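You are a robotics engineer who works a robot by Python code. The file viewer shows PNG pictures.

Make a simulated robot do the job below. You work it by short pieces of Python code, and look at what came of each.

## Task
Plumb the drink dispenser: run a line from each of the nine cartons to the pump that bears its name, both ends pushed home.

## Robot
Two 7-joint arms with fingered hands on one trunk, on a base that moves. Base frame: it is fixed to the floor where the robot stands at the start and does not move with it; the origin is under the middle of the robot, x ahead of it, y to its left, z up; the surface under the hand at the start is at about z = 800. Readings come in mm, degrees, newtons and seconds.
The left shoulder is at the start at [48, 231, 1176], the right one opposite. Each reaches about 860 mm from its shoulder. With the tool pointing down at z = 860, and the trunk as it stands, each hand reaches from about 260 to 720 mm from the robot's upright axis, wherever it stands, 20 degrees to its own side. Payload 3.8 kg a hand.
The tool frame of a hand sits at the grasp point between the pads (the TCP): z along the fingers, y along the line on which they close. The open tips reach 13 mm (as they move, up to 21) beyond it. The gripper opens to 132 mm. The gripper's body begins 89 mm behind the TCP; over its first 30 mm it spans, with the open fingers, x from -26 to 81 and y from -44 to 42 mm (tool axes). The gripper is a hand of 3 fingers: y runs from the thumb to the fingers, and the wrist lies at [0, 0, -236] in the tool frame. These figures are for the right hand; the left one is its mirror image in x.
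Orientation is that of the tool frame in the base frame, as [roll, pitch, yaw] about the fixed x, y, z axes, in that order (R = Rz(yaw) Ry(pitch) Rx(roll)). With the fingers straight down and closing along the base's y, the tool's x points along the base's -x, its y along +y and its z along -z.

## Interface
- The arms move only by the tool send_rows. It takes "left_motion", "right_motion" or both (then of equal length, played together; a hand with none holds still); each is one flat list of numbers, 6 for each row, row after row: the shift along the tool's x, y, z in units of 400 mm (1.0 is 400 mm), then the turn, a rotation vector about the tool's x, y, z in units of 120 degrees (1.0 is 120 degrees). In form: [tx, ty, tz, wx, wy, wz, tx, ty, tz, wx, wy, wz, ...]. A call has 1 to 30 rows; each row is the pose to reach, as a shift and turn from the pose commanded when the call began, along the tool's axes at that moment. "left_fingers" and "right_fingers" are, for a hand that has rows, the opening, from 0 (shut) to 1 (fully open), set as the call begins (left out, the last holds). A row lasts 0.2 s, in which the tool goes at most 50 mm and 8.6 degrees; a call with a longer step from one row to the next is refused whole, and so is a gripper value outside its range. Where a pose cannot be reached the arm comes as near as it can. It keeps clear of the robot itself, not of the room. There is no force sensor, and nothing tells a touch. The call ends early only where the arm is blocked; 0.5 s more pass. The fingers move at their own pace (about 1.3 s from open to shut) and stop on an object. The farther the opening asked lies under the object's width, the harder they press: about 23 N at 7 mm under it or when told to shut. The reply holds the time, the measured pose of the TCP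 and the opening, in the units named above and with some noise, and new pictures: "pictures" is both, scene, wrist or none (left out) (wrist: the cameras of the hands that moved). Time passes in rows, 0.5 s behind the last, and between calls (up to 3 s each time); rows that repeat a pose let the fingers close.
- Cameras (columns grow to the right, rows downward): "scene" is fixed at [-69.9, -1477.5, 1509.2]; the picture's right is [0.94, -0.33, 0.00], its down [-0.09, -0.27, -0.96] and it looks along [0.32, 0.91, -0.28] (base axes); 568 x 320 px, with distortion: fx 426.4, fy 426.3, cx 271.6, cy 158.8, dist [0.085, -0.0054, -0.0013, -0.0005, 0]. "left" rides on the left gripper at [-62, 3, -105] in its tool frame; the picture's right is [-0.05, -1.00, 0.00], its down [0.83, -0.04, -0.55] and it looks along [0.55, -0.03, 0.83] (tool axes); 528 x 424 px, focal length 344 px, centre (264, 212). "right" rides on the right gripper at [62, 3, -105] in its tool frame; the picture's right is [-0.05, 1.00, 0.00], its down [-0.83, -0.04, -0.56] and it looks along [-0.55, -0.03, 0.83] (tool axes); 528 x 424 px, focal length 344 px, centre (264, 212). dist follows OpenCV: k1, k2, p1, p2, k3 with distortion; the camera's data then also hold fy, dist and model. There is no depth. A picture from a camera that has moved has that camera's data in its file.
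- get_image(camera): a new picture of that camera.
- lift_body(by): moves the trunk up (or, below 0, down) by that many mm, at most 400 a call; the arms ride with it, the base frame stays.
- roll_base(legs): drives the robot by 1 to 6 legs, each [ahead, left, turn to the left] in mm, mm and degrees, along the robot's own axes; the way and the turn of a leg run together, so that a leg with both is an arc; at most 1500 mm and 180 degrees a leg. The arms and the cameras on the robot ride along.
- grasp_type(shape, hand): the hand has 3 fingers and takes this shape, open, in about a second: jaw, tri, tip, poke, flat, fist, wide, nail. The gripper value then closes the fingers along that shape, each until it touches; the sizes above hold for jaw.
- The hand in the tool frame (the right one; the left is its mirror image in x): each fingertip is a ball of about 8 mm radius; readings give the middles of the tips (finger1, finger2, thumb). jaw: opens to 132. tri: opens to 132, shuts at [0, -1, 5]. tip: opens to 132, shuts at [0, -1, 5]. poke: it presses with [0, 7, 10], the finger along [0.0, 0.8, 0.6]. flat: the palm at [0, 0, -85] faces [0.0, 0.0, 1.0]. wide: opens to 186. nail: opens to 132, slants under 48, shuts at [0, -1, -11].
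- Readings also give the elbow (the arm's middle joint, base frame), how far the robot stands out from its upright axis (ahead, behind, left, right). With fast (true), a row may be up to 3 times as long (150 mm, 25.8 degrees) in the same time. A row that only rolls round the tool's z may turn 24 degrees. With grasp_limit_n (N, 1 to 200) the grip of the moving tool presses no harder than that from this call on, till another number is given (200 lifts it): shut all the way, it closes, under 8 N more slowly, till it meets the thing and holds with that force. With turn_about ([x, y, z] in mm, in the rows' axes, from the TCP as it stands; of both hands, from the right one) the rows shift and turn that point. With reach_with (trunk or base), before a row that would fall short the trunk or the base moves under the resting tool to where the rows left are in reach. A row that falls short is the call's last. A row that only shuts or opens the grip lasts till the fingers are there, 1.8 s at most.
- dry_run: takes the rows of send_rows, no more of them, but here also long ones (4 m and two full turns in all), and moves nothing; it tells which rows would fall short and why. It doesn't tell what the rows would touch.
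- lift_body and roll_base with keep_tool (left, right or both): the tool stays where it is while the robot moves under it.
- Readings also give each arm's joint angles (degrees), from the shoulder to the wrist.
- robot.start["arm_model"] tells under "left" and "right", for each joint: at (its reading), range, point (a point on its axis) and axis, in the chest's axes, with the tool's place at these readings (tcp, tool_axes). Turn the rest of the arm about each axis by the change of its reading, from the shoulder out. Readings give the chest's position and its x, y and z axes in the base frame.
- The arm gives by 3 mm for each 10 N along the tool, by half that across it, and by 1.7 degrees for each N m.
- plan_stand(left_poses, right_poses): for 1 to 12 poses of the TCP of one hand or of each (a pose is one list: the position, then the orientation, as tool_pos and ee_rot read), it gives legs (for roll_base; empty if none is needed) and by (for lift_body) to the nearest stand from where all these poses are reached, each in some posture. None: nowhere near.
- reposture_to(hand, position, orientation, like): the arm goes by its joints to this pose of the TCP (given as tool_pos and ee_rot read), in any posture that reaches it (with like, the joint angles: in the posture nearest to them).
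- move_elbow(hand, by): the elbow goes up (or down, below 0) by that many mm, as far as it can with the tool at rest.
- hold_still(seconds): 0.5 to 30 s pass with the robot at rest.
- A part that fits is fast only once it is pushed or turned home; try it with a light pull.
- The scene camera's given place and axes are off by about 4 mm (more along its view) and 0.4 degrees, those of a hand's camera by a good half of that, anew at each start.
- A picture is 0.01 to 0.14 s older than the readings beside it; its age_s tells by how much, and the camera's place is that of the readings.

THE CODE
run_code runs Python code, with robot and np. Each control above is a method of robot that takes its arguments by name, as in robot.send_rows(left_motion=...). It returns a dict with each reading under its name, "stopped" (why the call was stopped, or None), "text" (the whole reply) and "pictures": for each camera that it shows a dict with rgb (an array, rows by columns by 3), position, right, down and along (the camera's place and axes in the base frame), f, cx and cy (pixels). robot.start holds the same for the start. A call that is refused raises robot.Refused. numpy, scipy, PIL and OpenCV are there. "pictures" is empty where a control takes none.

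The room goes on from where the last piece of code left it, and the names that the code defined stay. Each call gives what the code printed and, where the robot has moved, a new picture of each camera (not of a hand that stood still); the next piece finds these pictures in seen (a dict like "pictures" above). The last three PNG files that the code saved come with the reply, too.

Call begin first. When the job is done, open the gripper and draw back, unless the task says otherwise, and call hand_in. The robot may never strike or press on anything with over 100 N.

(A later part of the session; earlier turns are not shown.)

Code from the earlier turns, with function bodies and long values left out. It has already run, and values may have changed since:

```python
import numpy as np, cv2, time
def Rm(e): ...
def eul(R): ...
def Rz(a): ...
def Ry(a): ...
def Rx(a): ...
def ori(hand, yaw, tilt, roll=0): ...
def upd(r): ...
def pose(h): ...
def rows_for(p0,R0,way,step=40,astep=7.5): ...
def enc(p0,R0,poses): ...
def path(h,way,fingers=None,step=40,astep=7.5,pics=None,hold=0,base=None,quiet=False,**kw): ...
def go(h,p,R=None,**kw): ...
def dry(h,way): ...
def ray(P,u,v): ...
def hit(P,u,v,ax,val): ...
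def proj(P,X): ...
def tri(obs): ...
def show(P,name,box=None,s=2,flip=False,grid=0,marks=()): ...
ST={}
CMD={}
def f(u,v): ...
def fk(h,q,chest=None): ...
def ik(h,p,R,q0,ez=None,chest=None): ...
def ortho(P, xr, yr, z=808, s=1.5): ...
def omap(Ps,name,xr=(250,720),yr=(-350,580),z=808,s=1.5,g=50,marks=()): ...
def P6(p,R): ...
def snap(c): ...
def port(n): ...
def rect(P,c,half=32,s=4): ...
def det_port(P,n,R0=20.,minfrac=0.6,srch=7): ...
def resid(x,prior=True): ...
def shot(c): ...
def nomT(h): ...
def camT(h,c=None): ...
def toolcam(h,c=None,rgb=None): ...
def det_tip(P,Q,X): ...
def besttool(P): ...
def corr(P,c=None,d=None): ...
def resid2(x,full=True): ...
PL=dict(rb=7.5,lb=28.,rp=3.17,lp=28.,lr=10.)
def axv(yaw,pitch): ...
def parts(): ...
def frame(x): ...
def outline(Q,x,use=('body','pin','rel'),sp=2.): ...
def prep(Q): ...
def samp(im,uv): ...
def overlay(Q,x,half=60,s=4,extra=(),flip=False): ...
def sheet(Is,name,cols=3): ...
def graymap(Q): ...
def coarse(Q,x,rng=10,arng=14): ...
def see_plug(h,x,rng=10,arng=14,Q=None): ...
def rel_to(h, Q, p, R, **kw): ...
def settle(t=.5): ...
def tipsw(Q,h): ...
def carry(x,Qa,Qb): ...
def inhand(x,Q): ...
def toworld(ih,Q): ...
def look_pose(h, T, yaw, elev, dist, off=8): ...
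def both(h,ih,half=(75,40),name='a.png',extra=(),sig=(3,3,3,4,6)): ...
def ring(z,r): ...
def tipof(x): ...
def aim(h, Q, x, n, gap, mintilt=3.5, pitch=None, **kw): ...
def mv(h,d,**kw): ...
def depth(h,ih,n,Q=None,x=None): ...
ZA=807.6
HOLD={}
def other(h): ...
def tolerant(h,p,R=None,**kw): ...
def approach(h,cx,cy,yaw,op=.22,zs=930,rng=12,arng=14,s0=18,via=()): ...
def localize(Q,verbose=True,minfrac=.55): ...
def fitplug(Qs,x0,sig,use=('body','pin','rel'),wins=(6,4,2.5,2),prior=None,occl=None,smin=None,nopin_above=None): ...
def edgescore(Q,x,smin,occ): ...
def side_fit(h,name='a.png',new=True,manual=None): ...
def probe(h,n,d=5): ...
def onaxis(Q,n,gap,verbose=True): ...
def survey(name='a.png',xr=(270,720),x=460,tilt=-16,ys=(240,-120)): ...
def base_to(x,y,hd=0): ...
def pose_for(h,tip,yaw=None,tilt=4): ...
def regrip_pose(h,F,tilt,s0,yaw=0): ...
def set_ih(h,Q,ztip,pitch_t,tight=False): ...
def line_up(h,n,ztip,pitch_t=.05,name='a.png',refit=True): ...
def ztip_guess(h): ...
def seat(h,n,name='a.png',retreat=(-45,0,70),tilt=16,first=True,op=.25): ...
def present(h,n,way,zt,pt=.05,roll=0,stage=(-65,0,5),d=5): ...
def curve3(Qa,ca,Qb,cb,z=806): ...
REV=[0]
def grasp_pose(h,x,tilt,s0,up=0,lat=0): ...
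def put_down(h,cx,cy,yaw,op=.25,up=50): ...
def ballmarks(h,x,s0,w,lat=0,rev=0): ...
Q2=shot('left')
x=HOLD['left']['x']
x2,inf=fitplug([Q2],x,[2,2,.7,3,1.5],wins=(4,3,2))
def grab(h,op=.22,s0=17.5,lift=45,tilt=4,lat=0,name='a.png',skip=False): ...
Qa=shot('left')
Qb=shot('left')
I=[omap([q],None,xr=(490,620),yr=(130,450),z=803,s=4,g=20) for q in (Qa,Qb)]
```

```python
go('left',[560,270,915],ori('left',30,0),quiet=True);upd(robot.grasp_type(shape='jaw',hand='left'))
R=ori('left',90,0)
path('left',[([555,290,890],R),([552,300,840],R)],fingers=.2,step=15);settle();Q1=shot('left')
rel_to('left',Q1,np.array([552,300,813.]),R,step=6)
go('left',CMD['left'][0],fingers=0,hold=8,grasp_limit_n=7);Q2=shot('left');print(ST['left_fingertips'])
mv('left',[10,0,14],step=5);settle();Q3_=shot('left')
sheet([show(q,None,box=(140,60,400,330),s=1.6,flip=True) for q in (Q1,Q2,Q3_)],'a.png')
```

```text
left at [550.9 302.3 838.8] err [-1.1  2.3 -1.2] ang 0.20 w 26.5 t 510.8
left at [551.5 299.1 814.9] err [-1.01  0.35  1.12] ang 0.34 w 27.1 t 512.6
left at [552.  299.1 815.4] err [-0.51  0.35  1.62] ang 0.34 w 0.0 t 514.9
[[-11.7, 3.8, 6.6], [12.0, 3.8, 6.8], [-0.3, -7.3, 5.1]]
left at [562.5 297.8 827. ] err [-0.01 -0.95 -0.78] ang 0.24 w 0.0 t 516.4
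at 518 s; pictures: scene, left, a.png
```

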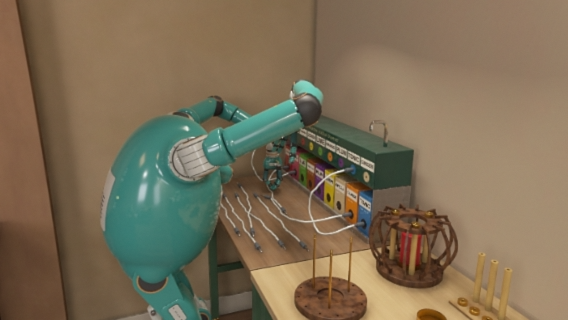

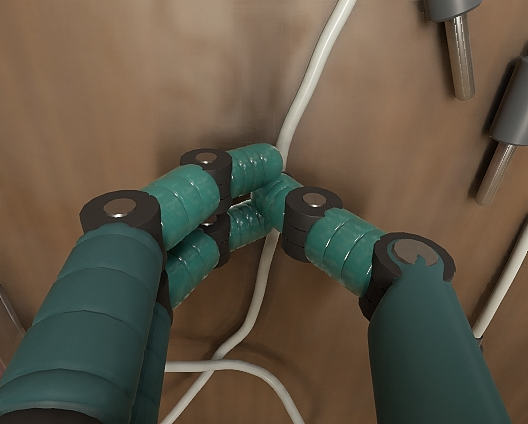

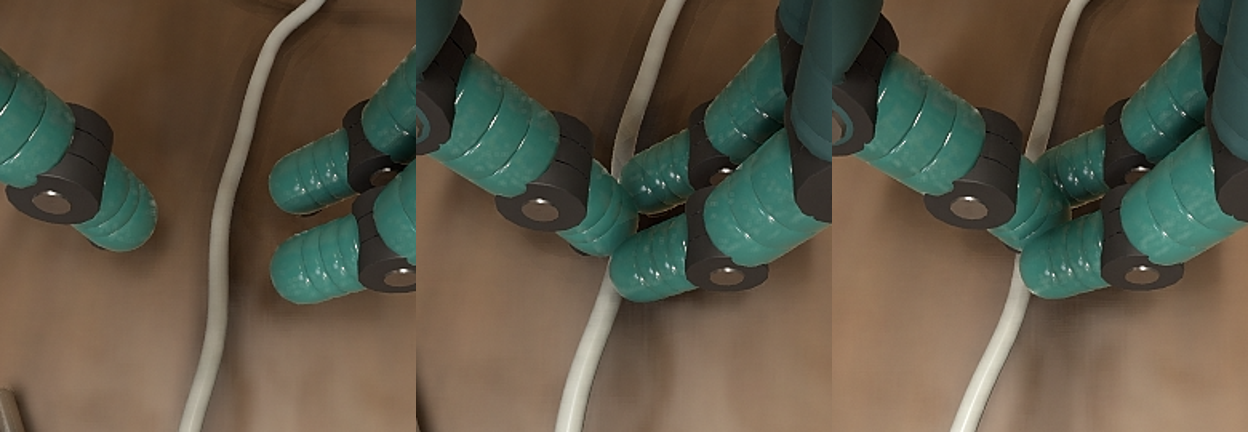

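```python
R=CMD['left'][1]
go('left',CMD['left'][0],fingers=.2,hold=2,quiet=True);mv('left',[-10,0,0],quiet=True);settle();Q1=shot('left')
rel_to('left',Q1,np.array([553,300,813.3]),R,step=5)
go('left',CMD['left'][0],fingers=.03,hold=5,quiet=True);Q2=shot('left');print(ST['left_fingertips'])
mv('left',[20,0,0],step=4);settle();Q3_=shot('left')
sheet([show(q,None,box=(140,20,400,380),s=1.4,flip=True) for q in (Q1,Q2,Q3_)],'a.png')
```

```text
left at [551.6 300.1 815.2] err [-1.08  0.01  0.26] ang 0.33 w 27.0 t 523.8
[[-11.4, 6.3, 4.1], [12.2, 5.9, 3.9], [0.6, -8.5, 1.1]]
left at [572.2 300.4 815.4] err [-0.48  0.31  0.46] ang 0.44 w 3.1 t 527.0
at 528 s; pictures: scene, left, a.png
```

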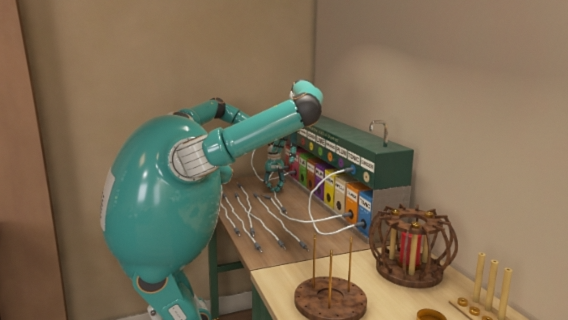

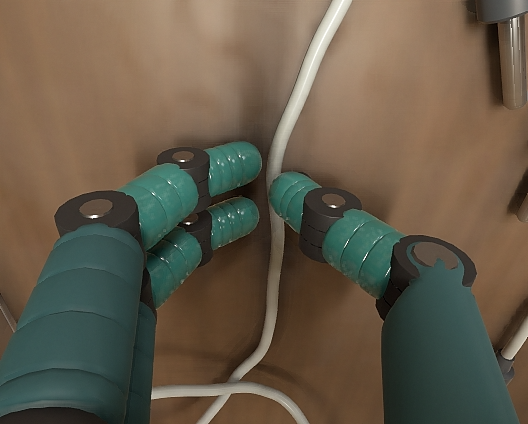

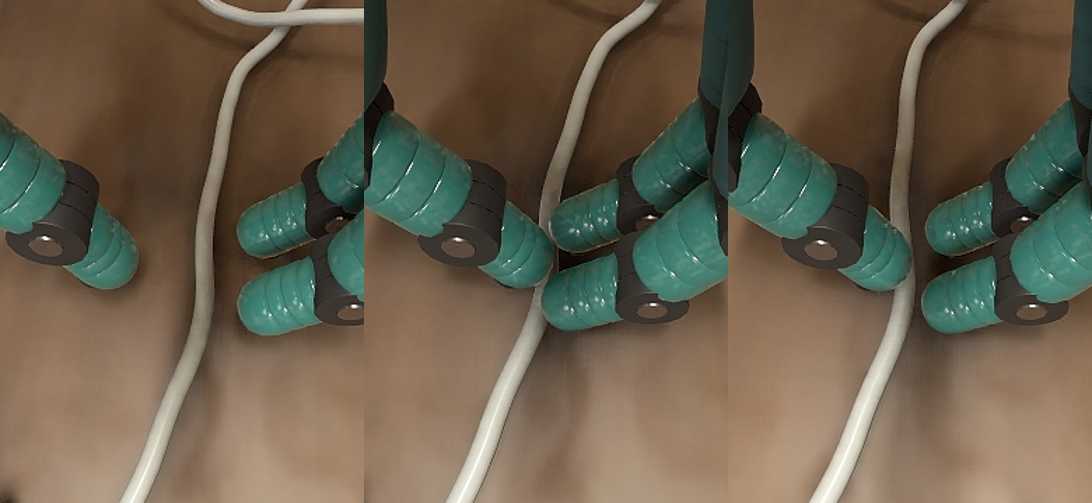

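```python
mv('left',[48,-8,0],step=6)
go('left',CMD['left'][0],fingers=.15,hold=2,quiet=True,grasp_limit_n=200)
mv('left',[-5,0,40],step=12,quiet=True)
go('left',[560,200,930],ori('left',20,0),quiet=True);upd(robot.grasp_type(shape='wide',hand='left'))
go('left',[560,170,960],ori('left',0,-10));settle();Qa=shot('left');upd(robot.grasp_type(shape='jaw',hand='left'))
omap([Qa],'a.png',xr=(450,700),yr=(-20,420),z=806,s=2.8,g=20)
```

```text
left at [621.4 293.2 816.3] err [0.72 1.11 1.36] ang 0.32 w 4.7 t 530.2
left at [559.7 170.  959.5] err [-0.3  0.  -0.5] ang 0.28 w 186.1 t 538.4
at 540 s; pictures: scene, left, a.png
```

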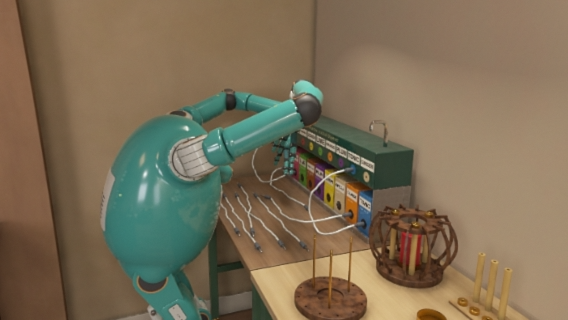

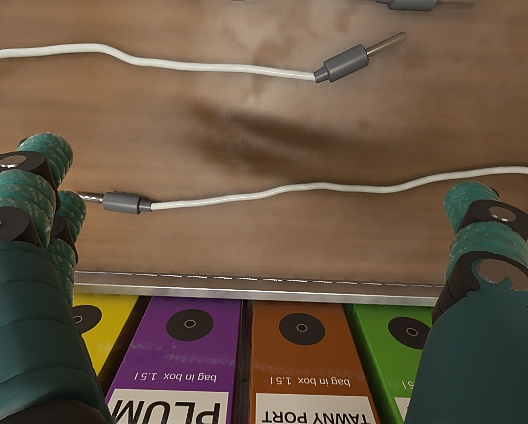

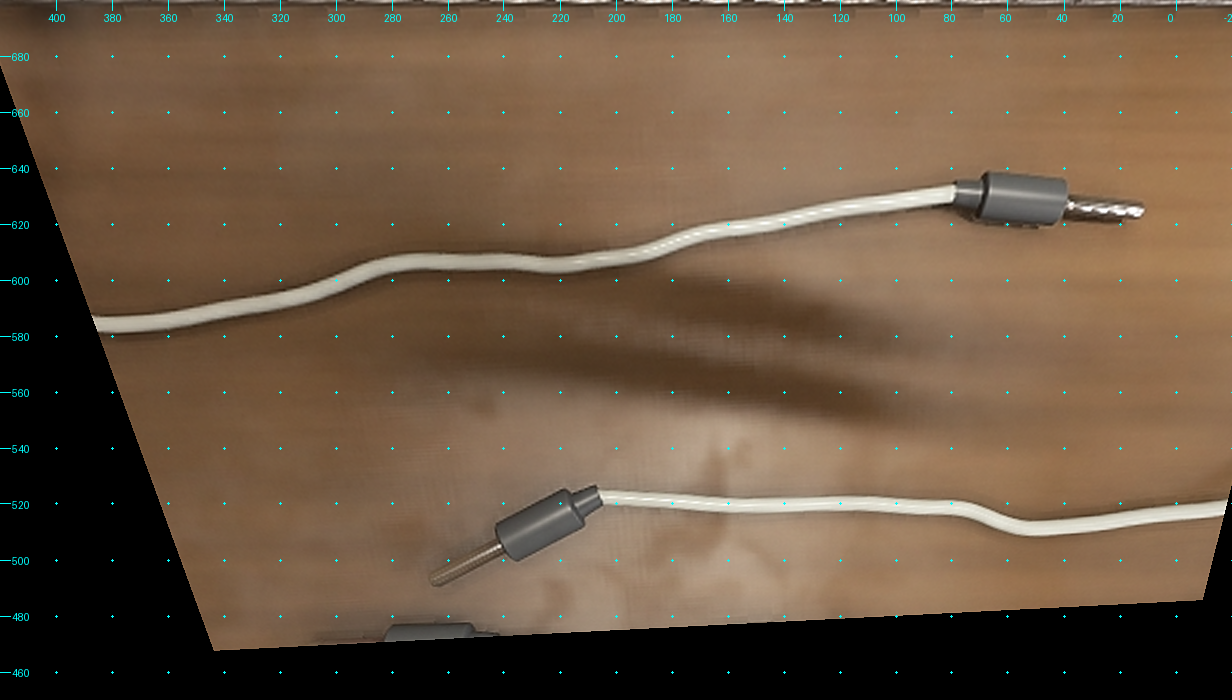

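```python
def approach(h,cx,cy,yaw,op=.33,zs=930,rng=12,arng=14,s0=17.5,via=()):
    x=np.r_[np.array([cx,cy,ZA])+14*axv(yaw,0),yaw,0]
    p,R=grasp_pose(h,x,4,s0,up=45)
    way=list(via)+[(np.r_[p[:2],zs],R),(p,R)]
    t=dry(h,way+[(p-[0,0,45],R)]).split('\n')[0]
    assert t.startswith('every row'),t
    path(h,way,fingers=op,step=35,quiet=True);settle()
    Q1,x,inf=see_plug(h,x,rng,arng)
    HOLD[h]=dict(Q1=Q1,x=x)
    if h=='left': print(' elbow',ST['left_elbow'])
    return Q1,x
approach('left',629,54,-94,op=.27,via=[([590,110,950],ori('left',-70,4))])
grab('left')
```

```text
plug [628.71  41.81 807.48 -95.75   0.03] sc 1.15 med 0.31 inl 69/85
 elbow [433.3, 288.7, 1160.1]
 close [629.1   41.56 807.38 -95.7    0.08] med 0.46 inl 76/92
left at [628.6  59.4 815.7] err [-1.03  0.11  1.27] ang 0.25 w 29.6 t 546.7
left at [628.9  58.2 815.7] err [-0.73 -1.09  1.27] ang 0.22 w 10.5 t 548.2
 closed [17.84 -0.24  9.23] [ 1.   -0.07  0.07] tips [[-11.5, 15.0, 5.9], [11.7, 13.3, 5.4], [-0.2, -11.8, 3.7]]
 lifted [17.2  -1.95  9.47] [ 0.99 -0.14  0.05] med 0.40 inl 84 w 10.4
 tip z table 11.1 lifted 11.0
at 550 s; pictures: scene, left, a.png
```

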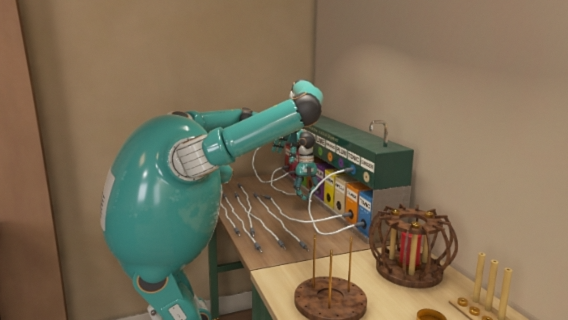

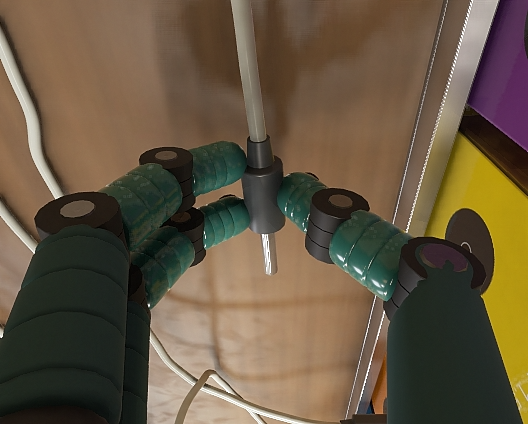

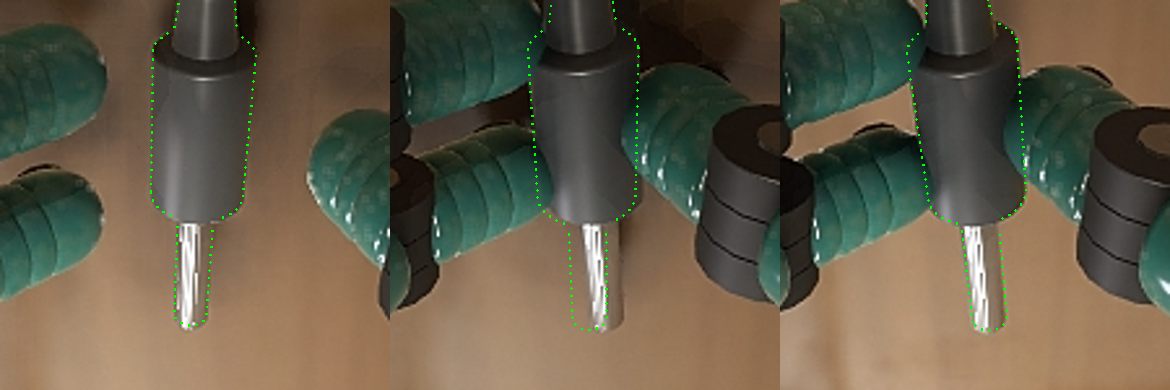

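```python
present('left','p6',[([605,100,900],ori('left',-70,4)),([590,200,990],ori('left',-30,4))],11.2,.055,roll=0)
```

```text
every row is in reach
left at [ 604.2  302.6 1045.3] err [0.38 0.31 0.96] ang 0.32 w 10.4 t 554.3
 elbow [314.7, 419.4, 1260.3]
 loc left ['c7', 'c8', 'p6'] [-0.47  0.58  0.56] res 0.9
 mono tip [45.85 -5.56  9.24] [ 0.99 -0.13  0.02] -> tip [47.74 -5.71 11.2 ] med 0.33
 mono tip [47.36 -5.58 11.16] [ 0.99 -0.13  0.05] -> tip [47.39 -5.58 11.2 ] med 0.58
 tip-port [-7.23 -0.13  0.45] [-0.12  0.76]
 loc left ['c4', 'c5', 'c6', 'c7', 'c8', 'p6'] [ 0.43  0.09 -0.05] res 1.2
 tip-port [-4.04 -0.68 -0.43] [-0.1  0.8]
left at [ 671.5  301.1 1038.9] err [ 0.14 -1.26 -1.41] ang 0.40 w 10.9 t 560.6
 loc left ['c4', 'c5', 'c6', 'c7', 'c8', 'p6', 'p7'] [1.23 1.15 0.33] res 0.9
 commanded 9.0 advanced 9.8 tip-port [ 5.82 -0.01 -0.51] w 10.9
at 561 s; pictures: scene, left, a.png
```

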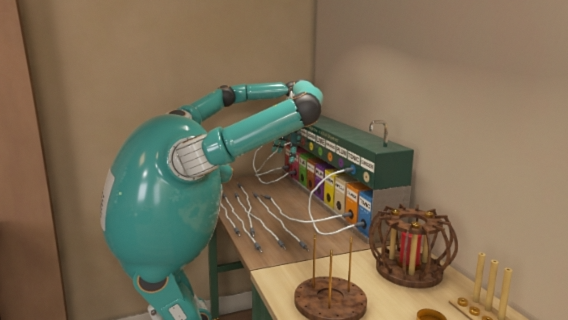

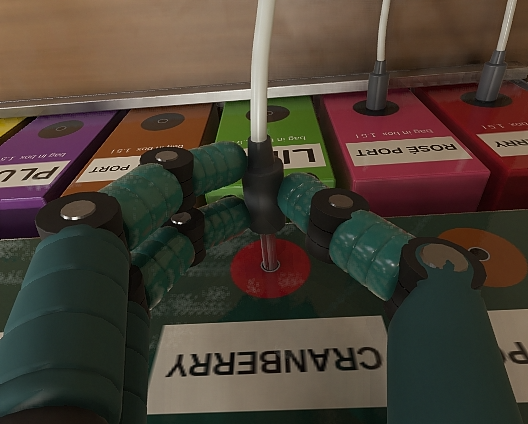

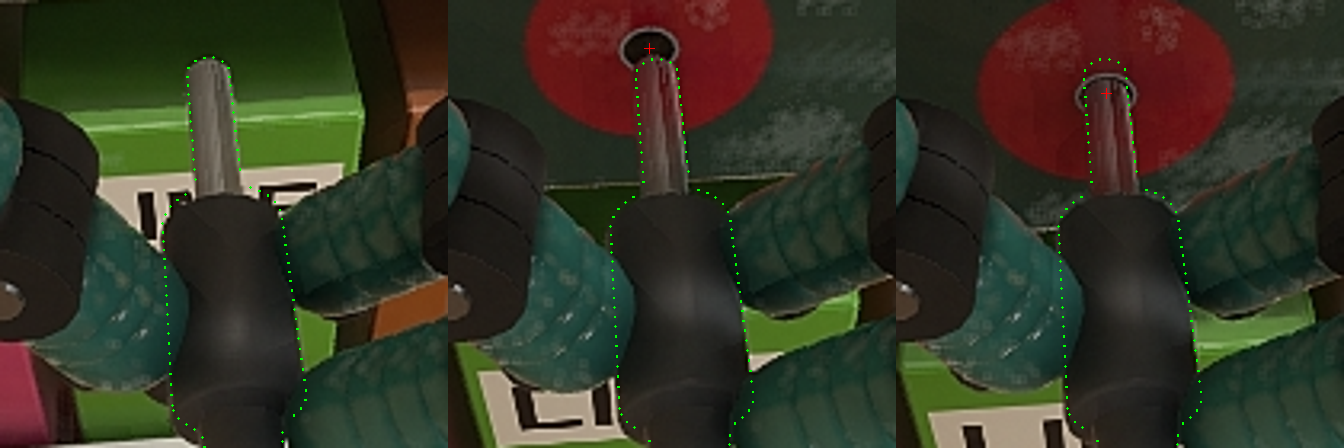

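```python
g=seat('left','p6',retreat=(-50,-20,80),name='b.png')
if g<1:
    go('left',[520,230,1130],ori('left',0,5),quiet=True)
    approach('right',481,-248,-89,zs=960,via=[([460,-230,1040],ori('right',-60,4))])
    grab('right')
```

```text
depth [18.06  0.31 -0.85]
 gap 12.73 dy 0.48 yaw -0.5 med 0.30 inl 79/100 tool [-28.61   1.89   7.98]
 gap 13.50 dy 0.22 yaw -0.5 med 0.22 inl 75/86 tool [-36.9   -1.34   4.11]
 tips [[-12.2, 9.5, 5.1], [11.9, 12.8, 5.2], [0.0, -13.8, 3.8]]
   gap 0.62 lag 3.4
   gap 0.11 lag 4.8
   gap -0.01 lag 6.1
   gap 0.11 lag 7.5
 gap 0.98 dy -0.32 yaw 0.1 med 0.32 inl 68/88 tool [-21.93  -1.45   4.1 ]
p6 final gap 0.98
 plug [ 481.12 -260.83  807.31  -88.51    0.01] sc 1.07 med 0.38 inl 67/87
 close [ 481.46 -260.32  807.2   -88.43    0.03] med 0.41 inl 70/95
right at [ 483.6 -244.7  814.8] err [ 1.73 -1.58  1.89] ang 0.36 w 30.0 t 588.7
right at [ 483.6 -244.3  814.6] err [ 1.73 -1.18  1.69] ang 0.36 w 13.8 t 590.2
 closed [-15.8    0.18   7.72] [-1.   -0.05  0.07] tips [[11.8, 15.3, 4.6], [-11.5, 13.9, 5.4], [-0.5, -11.5, 3.2]]
 lifted [-16.24   0.27   8.27] [-1.   -0.06  0.05] med 0.69 inl 50 w 13.6
 tip z table 9.6 lifted 9.7
at 592 s; pictures: scene, right, left, b.png, a.png
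```

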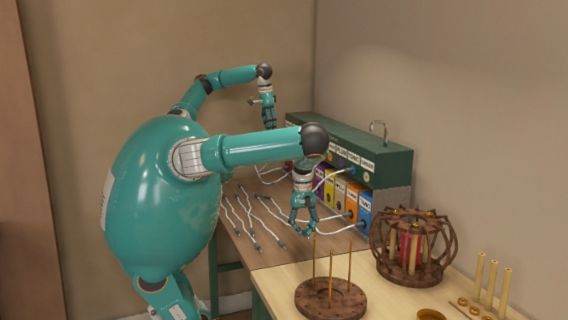

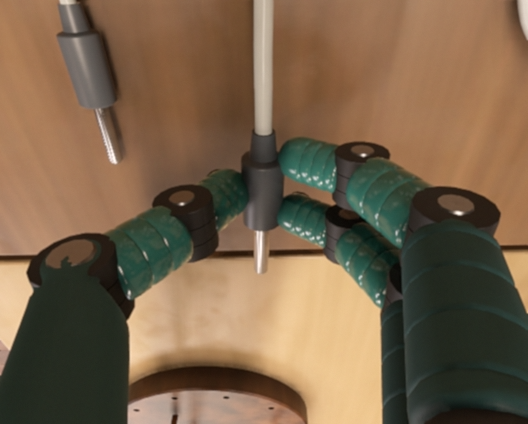

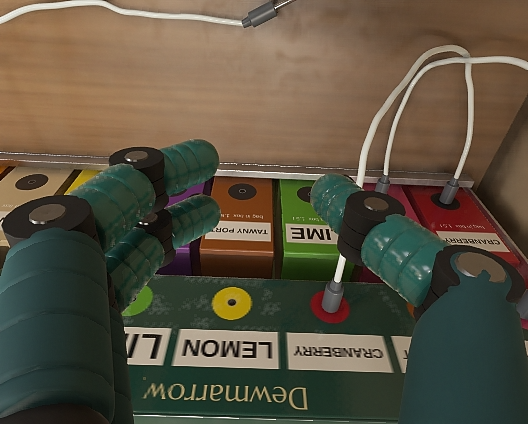

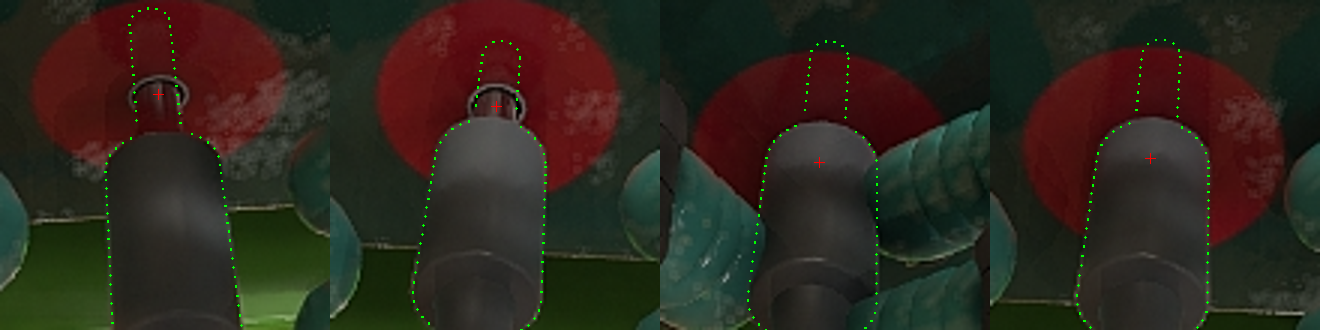

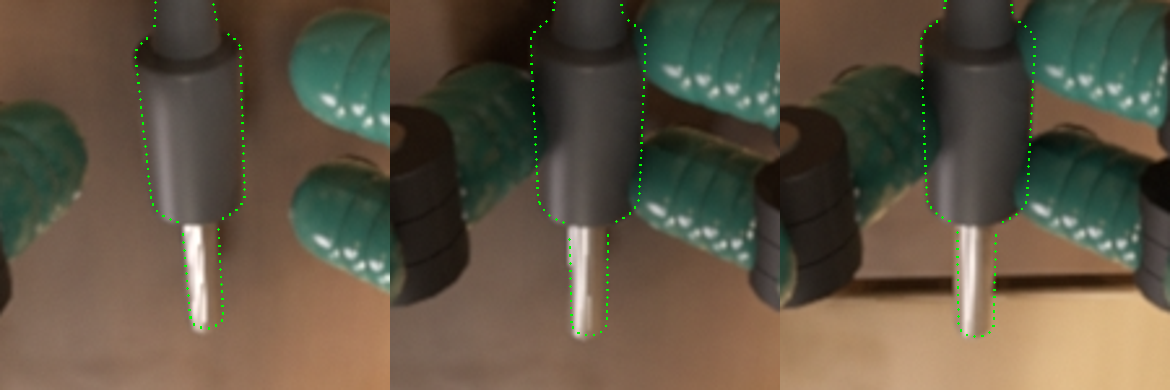

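```python
present('right','p0',[([485,-245,960],ori('right',-70,4)),([530,-250,1040],ori('right',-25,4))],10.8,.055,roll=0)
```

```text
every row is in reach
right at [ 605.7 -254.2 1043.3] err [ 1.22 -1.36  0.2 ] ang 0.29 w 12.9 t 596.1
 loc right ['c2', 'p0'] [ 0.28  0.04 -0.13] res 0.1
 mono tip [-45.31  -2.93   8.03] [-1.   -0.08 -0.01] -> tip [-47.98  -3.12  10.8 ] med 0.45
 mono tip [-47.83  -2.62  10.65] [-1.   -0.07  0.05] -> tip [-47.98  -2.63  10.8 ] med 0.66
 tip-port [-8.62  1.03  0.39] [0.12 0.49]
 loc right ['c0', 'c1', 'c2', 'p0'] [ 0.48 -0.49 -0.22] res 0.7
 tip-port [-3.65 -0.2   0.51] [0.08 0.48]
right at [ 670.5 -251.4 1039. ] err [-0.19 -0.78  0.11] ang 0.34 w 12.9 t 602.7
 loc right ['c0', 'c1', 'c2', 'p0'] [ 0.45 -0.17 -0.44] res 0.7
 commanded 8.6 advanced 7.0 tip-port [ 4.36  0.55 -0.77] w 12.9
at 603 s; pictures: scene, right, a.png
```

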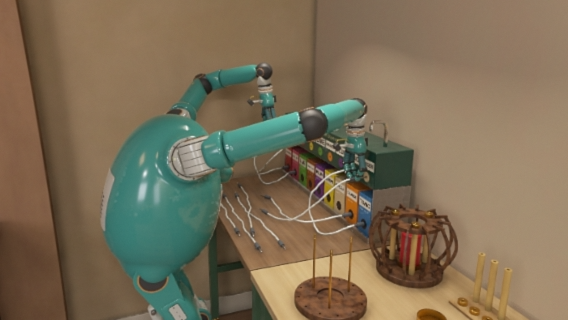

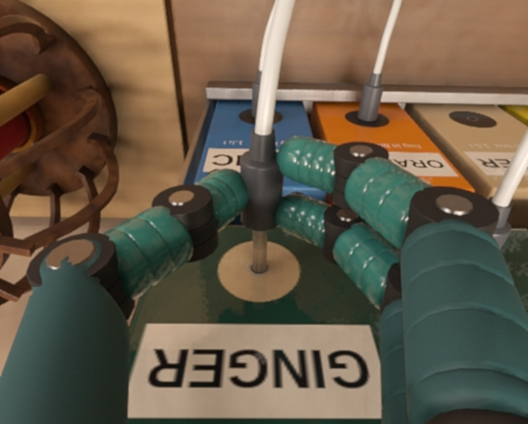

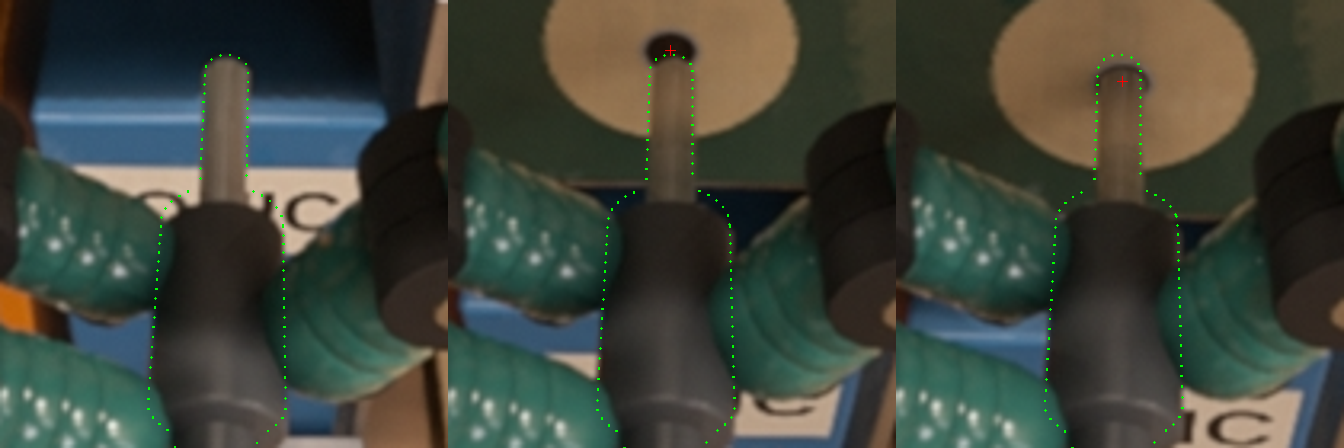

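```python
h='right';n='p0'
Qp=HOLD[h]['Q2'];HOLD[h].update(Q=Qp,x=HOLD[h]['x2'])
I=probe(h,n,9.5)
def zoom(Q,n):
    c=proj(Q,port(n));return show(Q,None,box=(c[0]-24,c[1]-34,c[0]+24,c[1]+14),s=9,flip=True)
sheet([zoom(Qp,n),zoom(HOLD[h]['Q2'],n),I],'a.png')
```

```text
right at [ 676.2 -253.3 1039.2] err [ 0.37 -2.13 -0.23] ang 0.34 w 12.4 t 604.5
 loc right ['c0', 'c1', 'c2', 'p0'] [1.19 0.16 0.31] res 0.7
 commanded 5.1 advanced 6.0 tip-port [10.03  0.2  -0.06] w 12.4
at 605 s; pictures: scene, right, a.png
```

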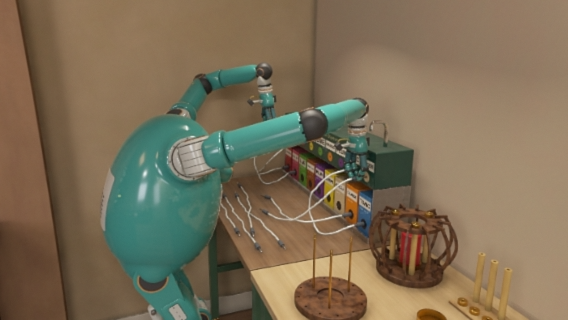

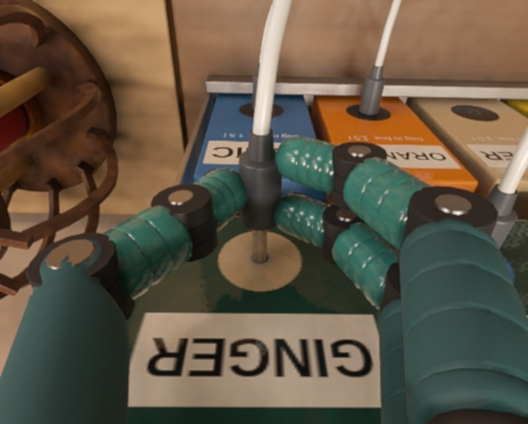

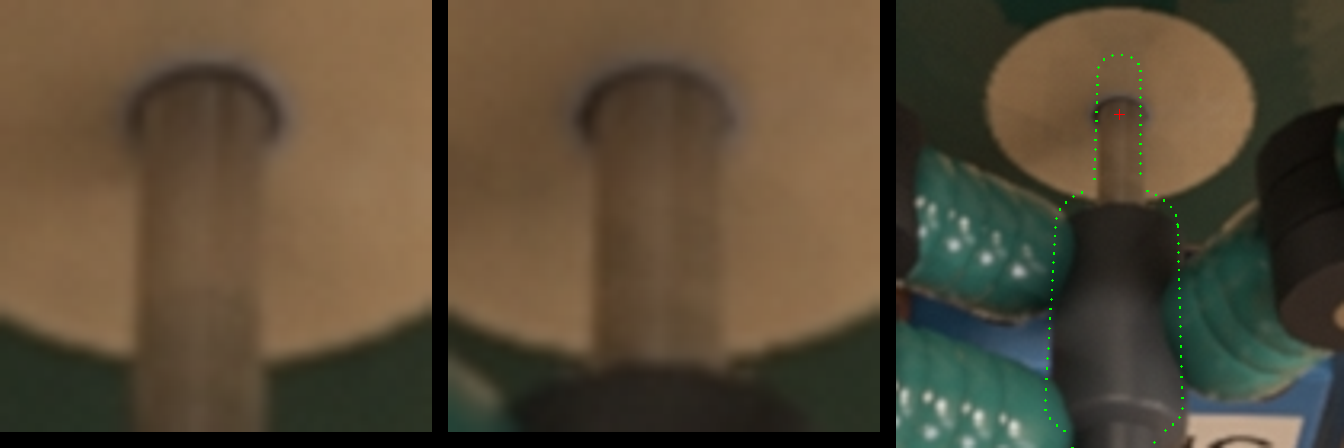

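```python
g=seat('right','p0',retreat=(-50,0,80),name='b.png')
if g<1:
    go('right',[540,-200,1150],ori('right',0,0),quiet=True)
    SA,SB=survey(ys=(200,-140),x=450)
```

```text
depth [18.57  0.27 -0.01]
 gap 13.60 dy -0.19 yaw 0.3 med 0.40 inl 68/105 tool [-28.63  -0.99   8.11]
 gap 14.84 dy -0.20 yaw 0.0 med 0.67 inl 47/89 tool [-36.82   0.94   3.91]
 tips [[11.7, 10.4, 4.9], [-12.6, 12.8, 4.8], [0.0, -13.1, 2.4]]
   gap 0.57 lag 5.0
   gap 0.19 lag 6.3
   gap 0.30 lag 7.7
 gap 1.98 dy 0.15 yaw -0.1 med 0.65 inl 49/89 tool [-24.29   0.82   5.64]
p0 final gap 1.98
at 621 s; pictures: scene, right, b.png
```

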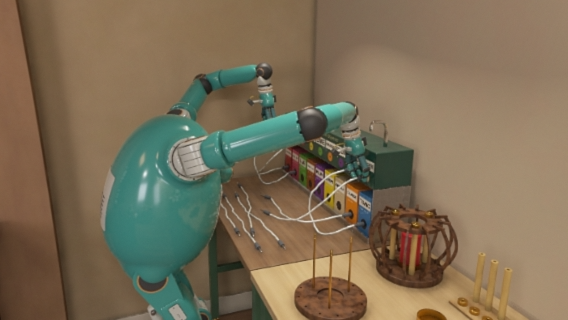

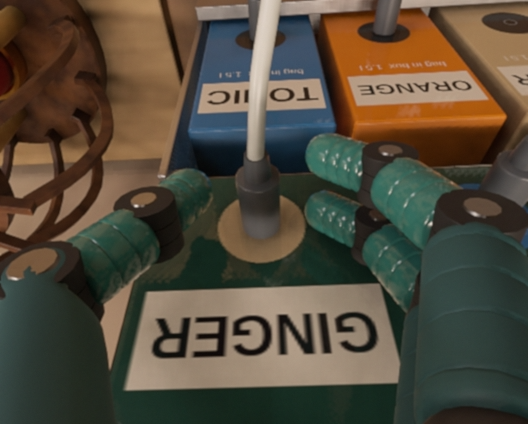

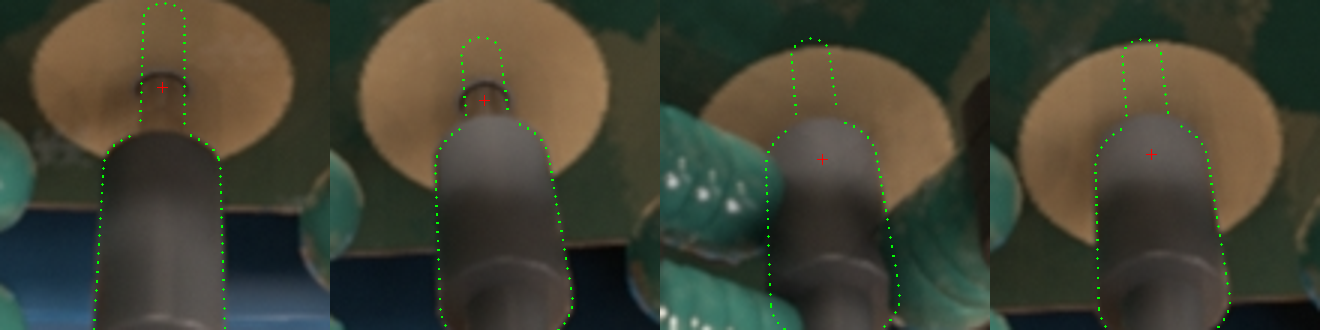

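```python
c,R=CMD['right'];path('right',[(c+R@np.array([0,0,-22.]),R),(c+[-50,0,80],R),([520,-300,1150],ori('right',0,5))],step=20,quiet=True)
lp=look_pose('left',port('p1')-[15,0,0],-76,18,230,off=16);print(lp[0])
lp=(lp[0],Rz(-10)@lp[1]);p,R=lp;print([ (p+R@np.array(t)).round() for t in([0,80,-30],[0,-80,-30],[0,0,-236],[46,0,-120])])
path('left',[([560,100,1130],ori('left',-50,30)),(p+[-25,0,0],R)],fingers=.3);settle()
Qs1=localize(shot('left'));Is=[]
for n in('p1','p0','c1','c0'):
    x=onaxis(Qs1,n,0);c=proj(Qs1,port(n));
    if 0<c[0]<528 and 0<c[1]<424: Is.append(overlay(Qs1,np.r_[port(n),0,0],36,6,(),True))
sheet(Is,'a.png',4)
```

```text
[ 680.48  -66.77 1093.89]
[array([ 599.,  -48., 1111.]), array([ 759.,  -37., 1111.]), array([ 667.,  124., 1232.]), array([ 676.,    4., 1201.])]
left at [ 653.9  -69.7 1091.7] err [-1.58 -2.93 -2.19] ang 0.26 w 37.7 t 627.7
 loc left ['p1', 'p2'] [ 0.28  0.31 -0.22] res 0.1
 gap 0.70 dy 0.01 yaw -0.1 med 0.29 inl 57/67 tool [-60.87  89.37  59.84]
 gap 0.72 dy -0.08 yaw 0.1 med 0.30 inl 35/45 tool [-60.78 181.59  59.84]
numpy/_core/fromnumeric.py:3860: RuntimeWarning: Mean of empty slice.
  return _methods._mean(a, axis=axis, dtype=dtype,
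numpy/_core/_methods.py:144: RuntimeWarning: invalid value encountered in scalar divide
  ret = ret.dtype.type(ret / rcount)
 gap -2.50 dy 0.00 yaw 0.0 med nan inl 0/0 tool [-60.87  89.37 238.39]
 gap -2.50 dy 0.00 yaw 0.0 med nan inl 0/0 tool [-60.78 181.59 238.39]
at 628 s; pictures: scene, right, left, a.png
```

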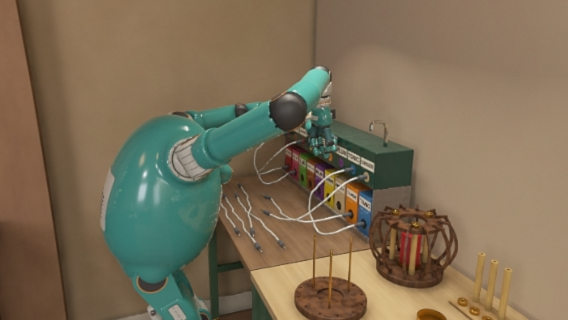

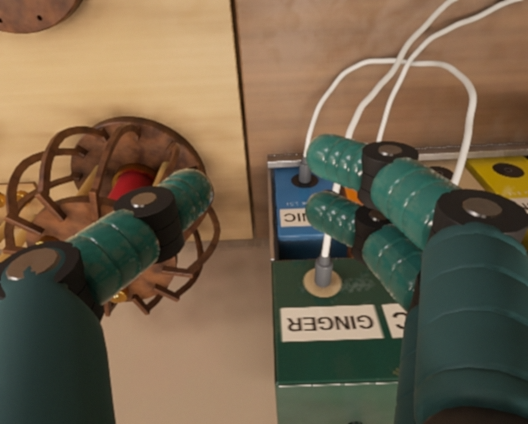

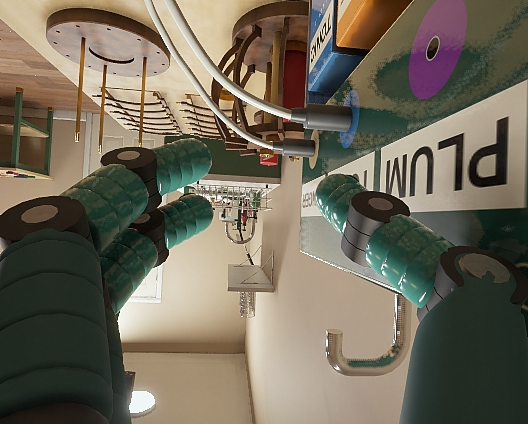

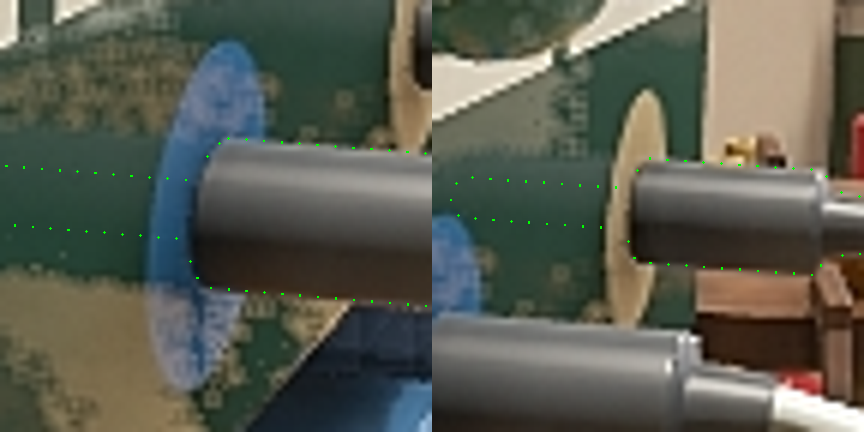

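```python
print(ST['left_fingertips'],ST['left_width'])
mv('left',[-50,0,15],step=12);settle();print(ST['left_fingertips'],ST['left_width'])
go('left',[540,120,1150],ori('left',-30,10),quiet=True)
SA,SB=survey(ys=(200,-140),x=450)
```

```text
[[-11.4, 28.3, 4.0], [12.0, 28.2, 6.0], [0.3, -28.3, 3.9]] 38.4
left at [ 604.5  -67.1 1106.5] err [-0.98 -0.33 -2.39] ang 0.29 w 38.4 t 629.5
[[-11.4, 28.3, 4.0], [12.0, 28.2, 6.0], [0.3, -29.1, 5.0]] 38.4
elbow [301.7, 408.1, 1303.0]
at 640 s; pictures: scene, right, left, a.png
```

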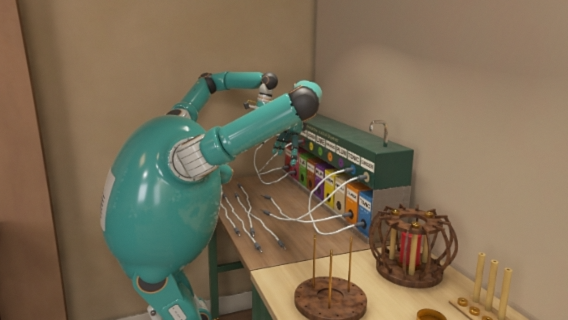

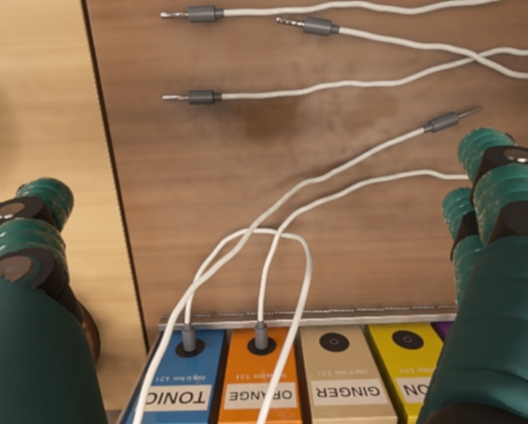

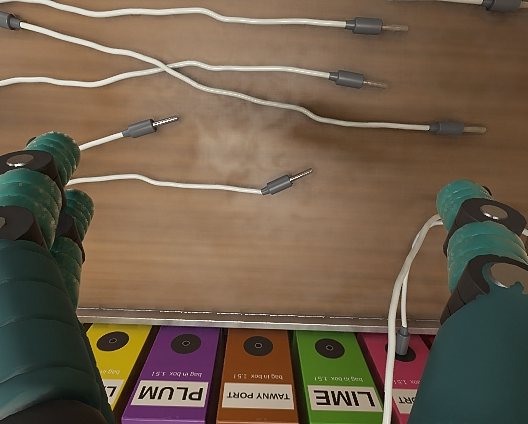

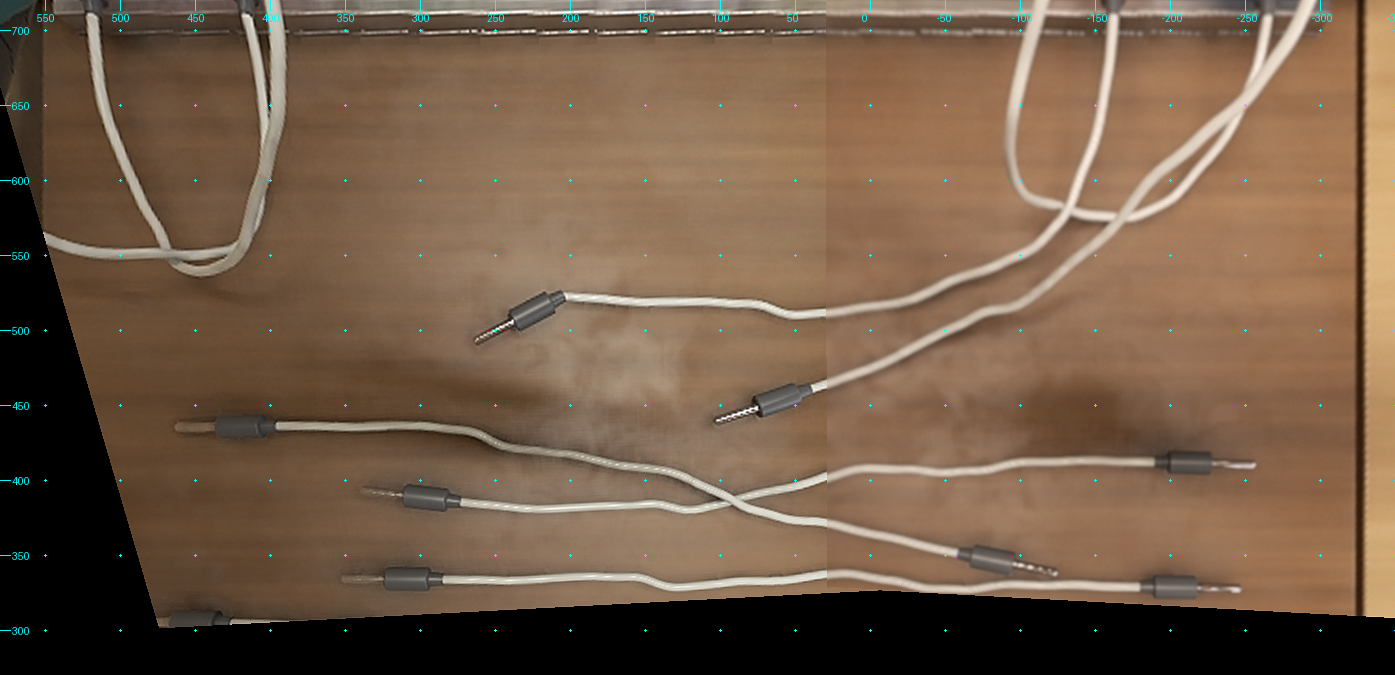

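```python
go('left',[480,300,1130],ori('left',0,0),quiet=True)
approach('right',454,60,110,zs=980,via=[([450,-20,1060],ori('right',60,4))])
grab('right',s0=17)
```

```text
plug [449.29  75.47 807.86 108.54  -0.02] sc 0.82 med 0.32 inl 59/81
 close [449.21  75.04 808.17 108.53  -0.05] med 0.43 inl 60/98
right at [456.2  59.4 815.2] err [ 1.76 -0.39  2.28] ang 0.07 w 29.0 t 649.0
right at [455.8  59.8 814.9] err [1.36 0.01 1.98] ang 0.07 w 12.0 t 650.5
 closed [-16.48   0.09   7.86] [-1.   -0.07  0.07] tips [[11.8, 15.6, 3.9], [-12.3, 13.6, 5.2], [-0.3, -11.5, 3.1]]
 lifted [-16.69   0.24   8.51] [-1.   -0.08  0.05] med 0.34 inl 81 w 11.6
 tip z table 9.8 lifted 9.9
at 653 s; pictures: scene, right, left, a.png
```

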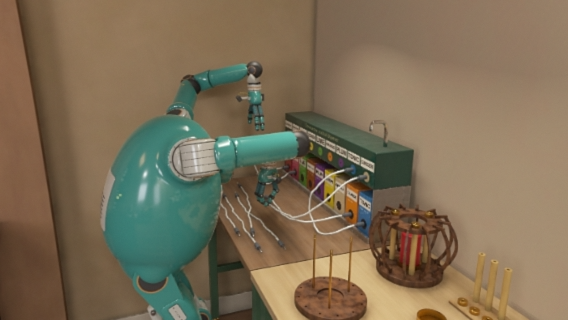

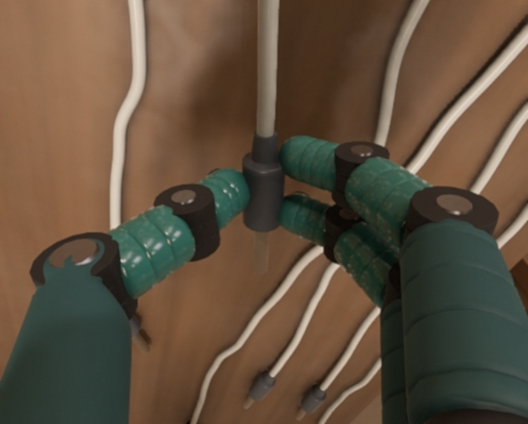

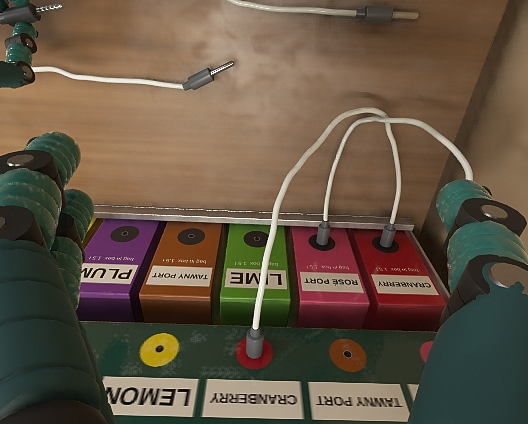

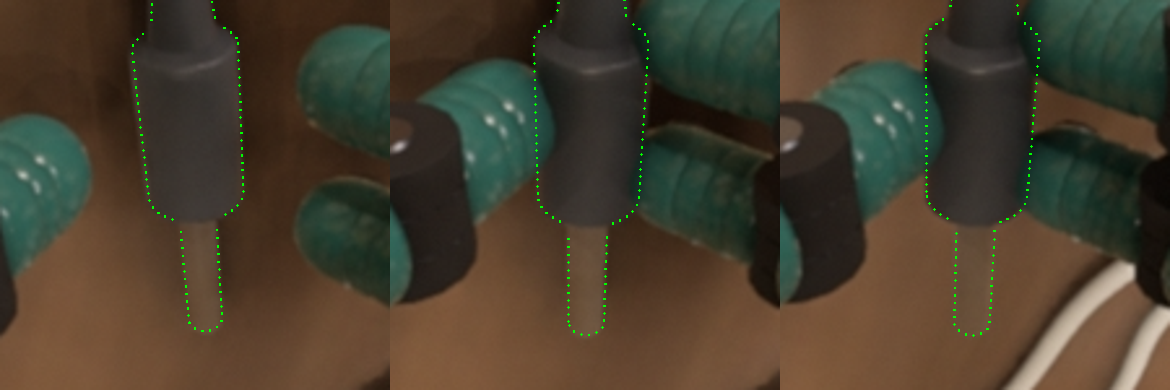

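```python
present('right','c2',[([480,50,890],ori('right',80,4)),([560,10,885],ori('right',20,4))],10.8,.055,roll=0,stage=(-50,28,10))
```

```text
every row is in reach
right at [620.6 -42.7 868.3] err [ 1.37 -1.9  -1.38] ang 0.16 w 11.5 t 656.4
 loc right ['c2'] [0.45 1.68 0.42] res 0.1
 mono tip [-45.88  -2.5   10.92] [-1.   -0.08  0.06] -> tip [-45.76  -2.49  10.8 ] med 0.27
 mono tip [-45.89  -2.66  10.66] [-1.   -0.08  0.05] -> tip [-46.02  -2.67  10.8 ] med 0.30
 tip-port [-6.99  0.34  0.98] [-0.16  0.28]
 loc right ['c2'] [ 0.07 -0.3   0.08] res 0.0
 tip-port [-4.61 -0.77 -0.23] [-0.16  0.25]
right at [674.3 -68.5 859.7] err [ 1.05 -0.96 -1.39] ang 0.15 w 10.7 t 662.9
 loc right ['c1', 'c2'] [ 0.44 -0.05  0.62] res 1.3
 commanded 9.6 advanced 9.2 tip-port [ 5.17 -0.31 -0.5 ] w 10.7
at 663 s; pictures: scene, right, a.png
```

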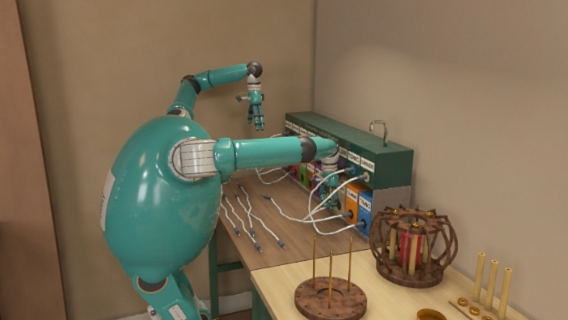

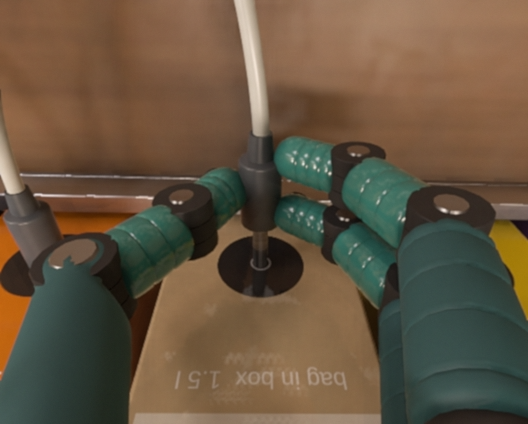

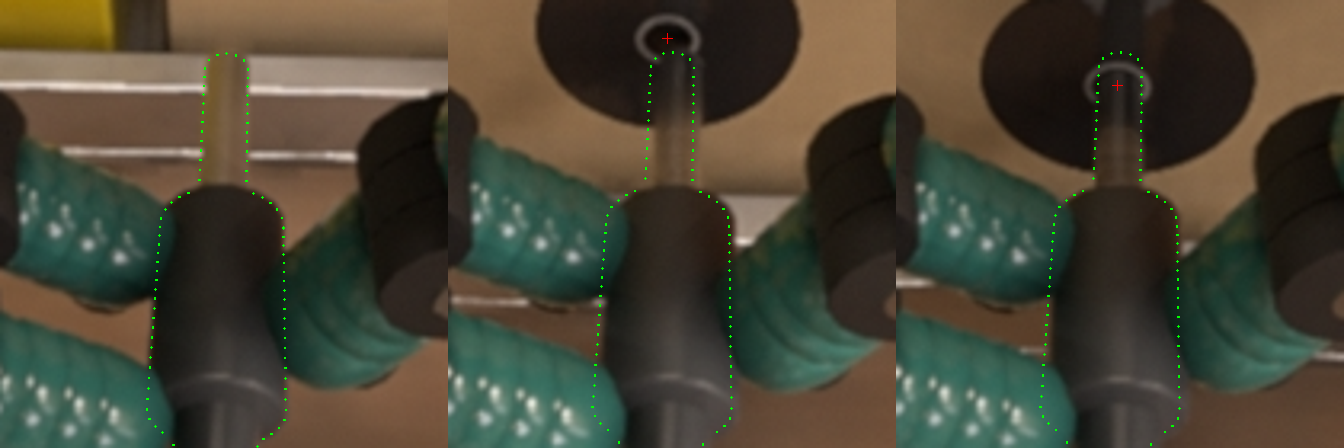

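```python
g=seat('right','c2',retreat=(-35,45,70),name='b.png')
if g<1:
    path('right',[([620,20,1010],ori('right',0,10)),([540,-10,1120],ori('right',0,0))],quiet=True)
    go('right',[460,-120,1120],ori('right',0,-10),quiet=True)
    SA,SB=survey(ys=(210,-130),x=450)
```

```text
depth [16.76  0.75  0.68]
 gap 11.75 dy -0.33 yaw 0.8 med 0.38 inl 73/105 tool [-26.61  -1.04   8.84]
 gap 11.58 dy -0.30 yaw 0.7 med 0.69 inl 44/87 tool [-36.58   0.59   3.77]
 tips [[11.4, 10.9, 5.2], [-12.5, 14.3, 6.2], [-0.1, -12.1, 3.8]]
   gap 3.27 lag 5.8
   gap 1.30 lag 5.8
   gap -0.53 lag 5.4
   gap -0.52 lag 6.8
 gap -0.54 dy 0.35 yaw -1.0 med 0.63 inl 52/89 tool [-21.46  -0.49   4.38]
c2 final gap -0.54
elbow [296.4, 414.0, 1297.6]
at 692 s; pictures: scene, right, left, b.png, a.png
```

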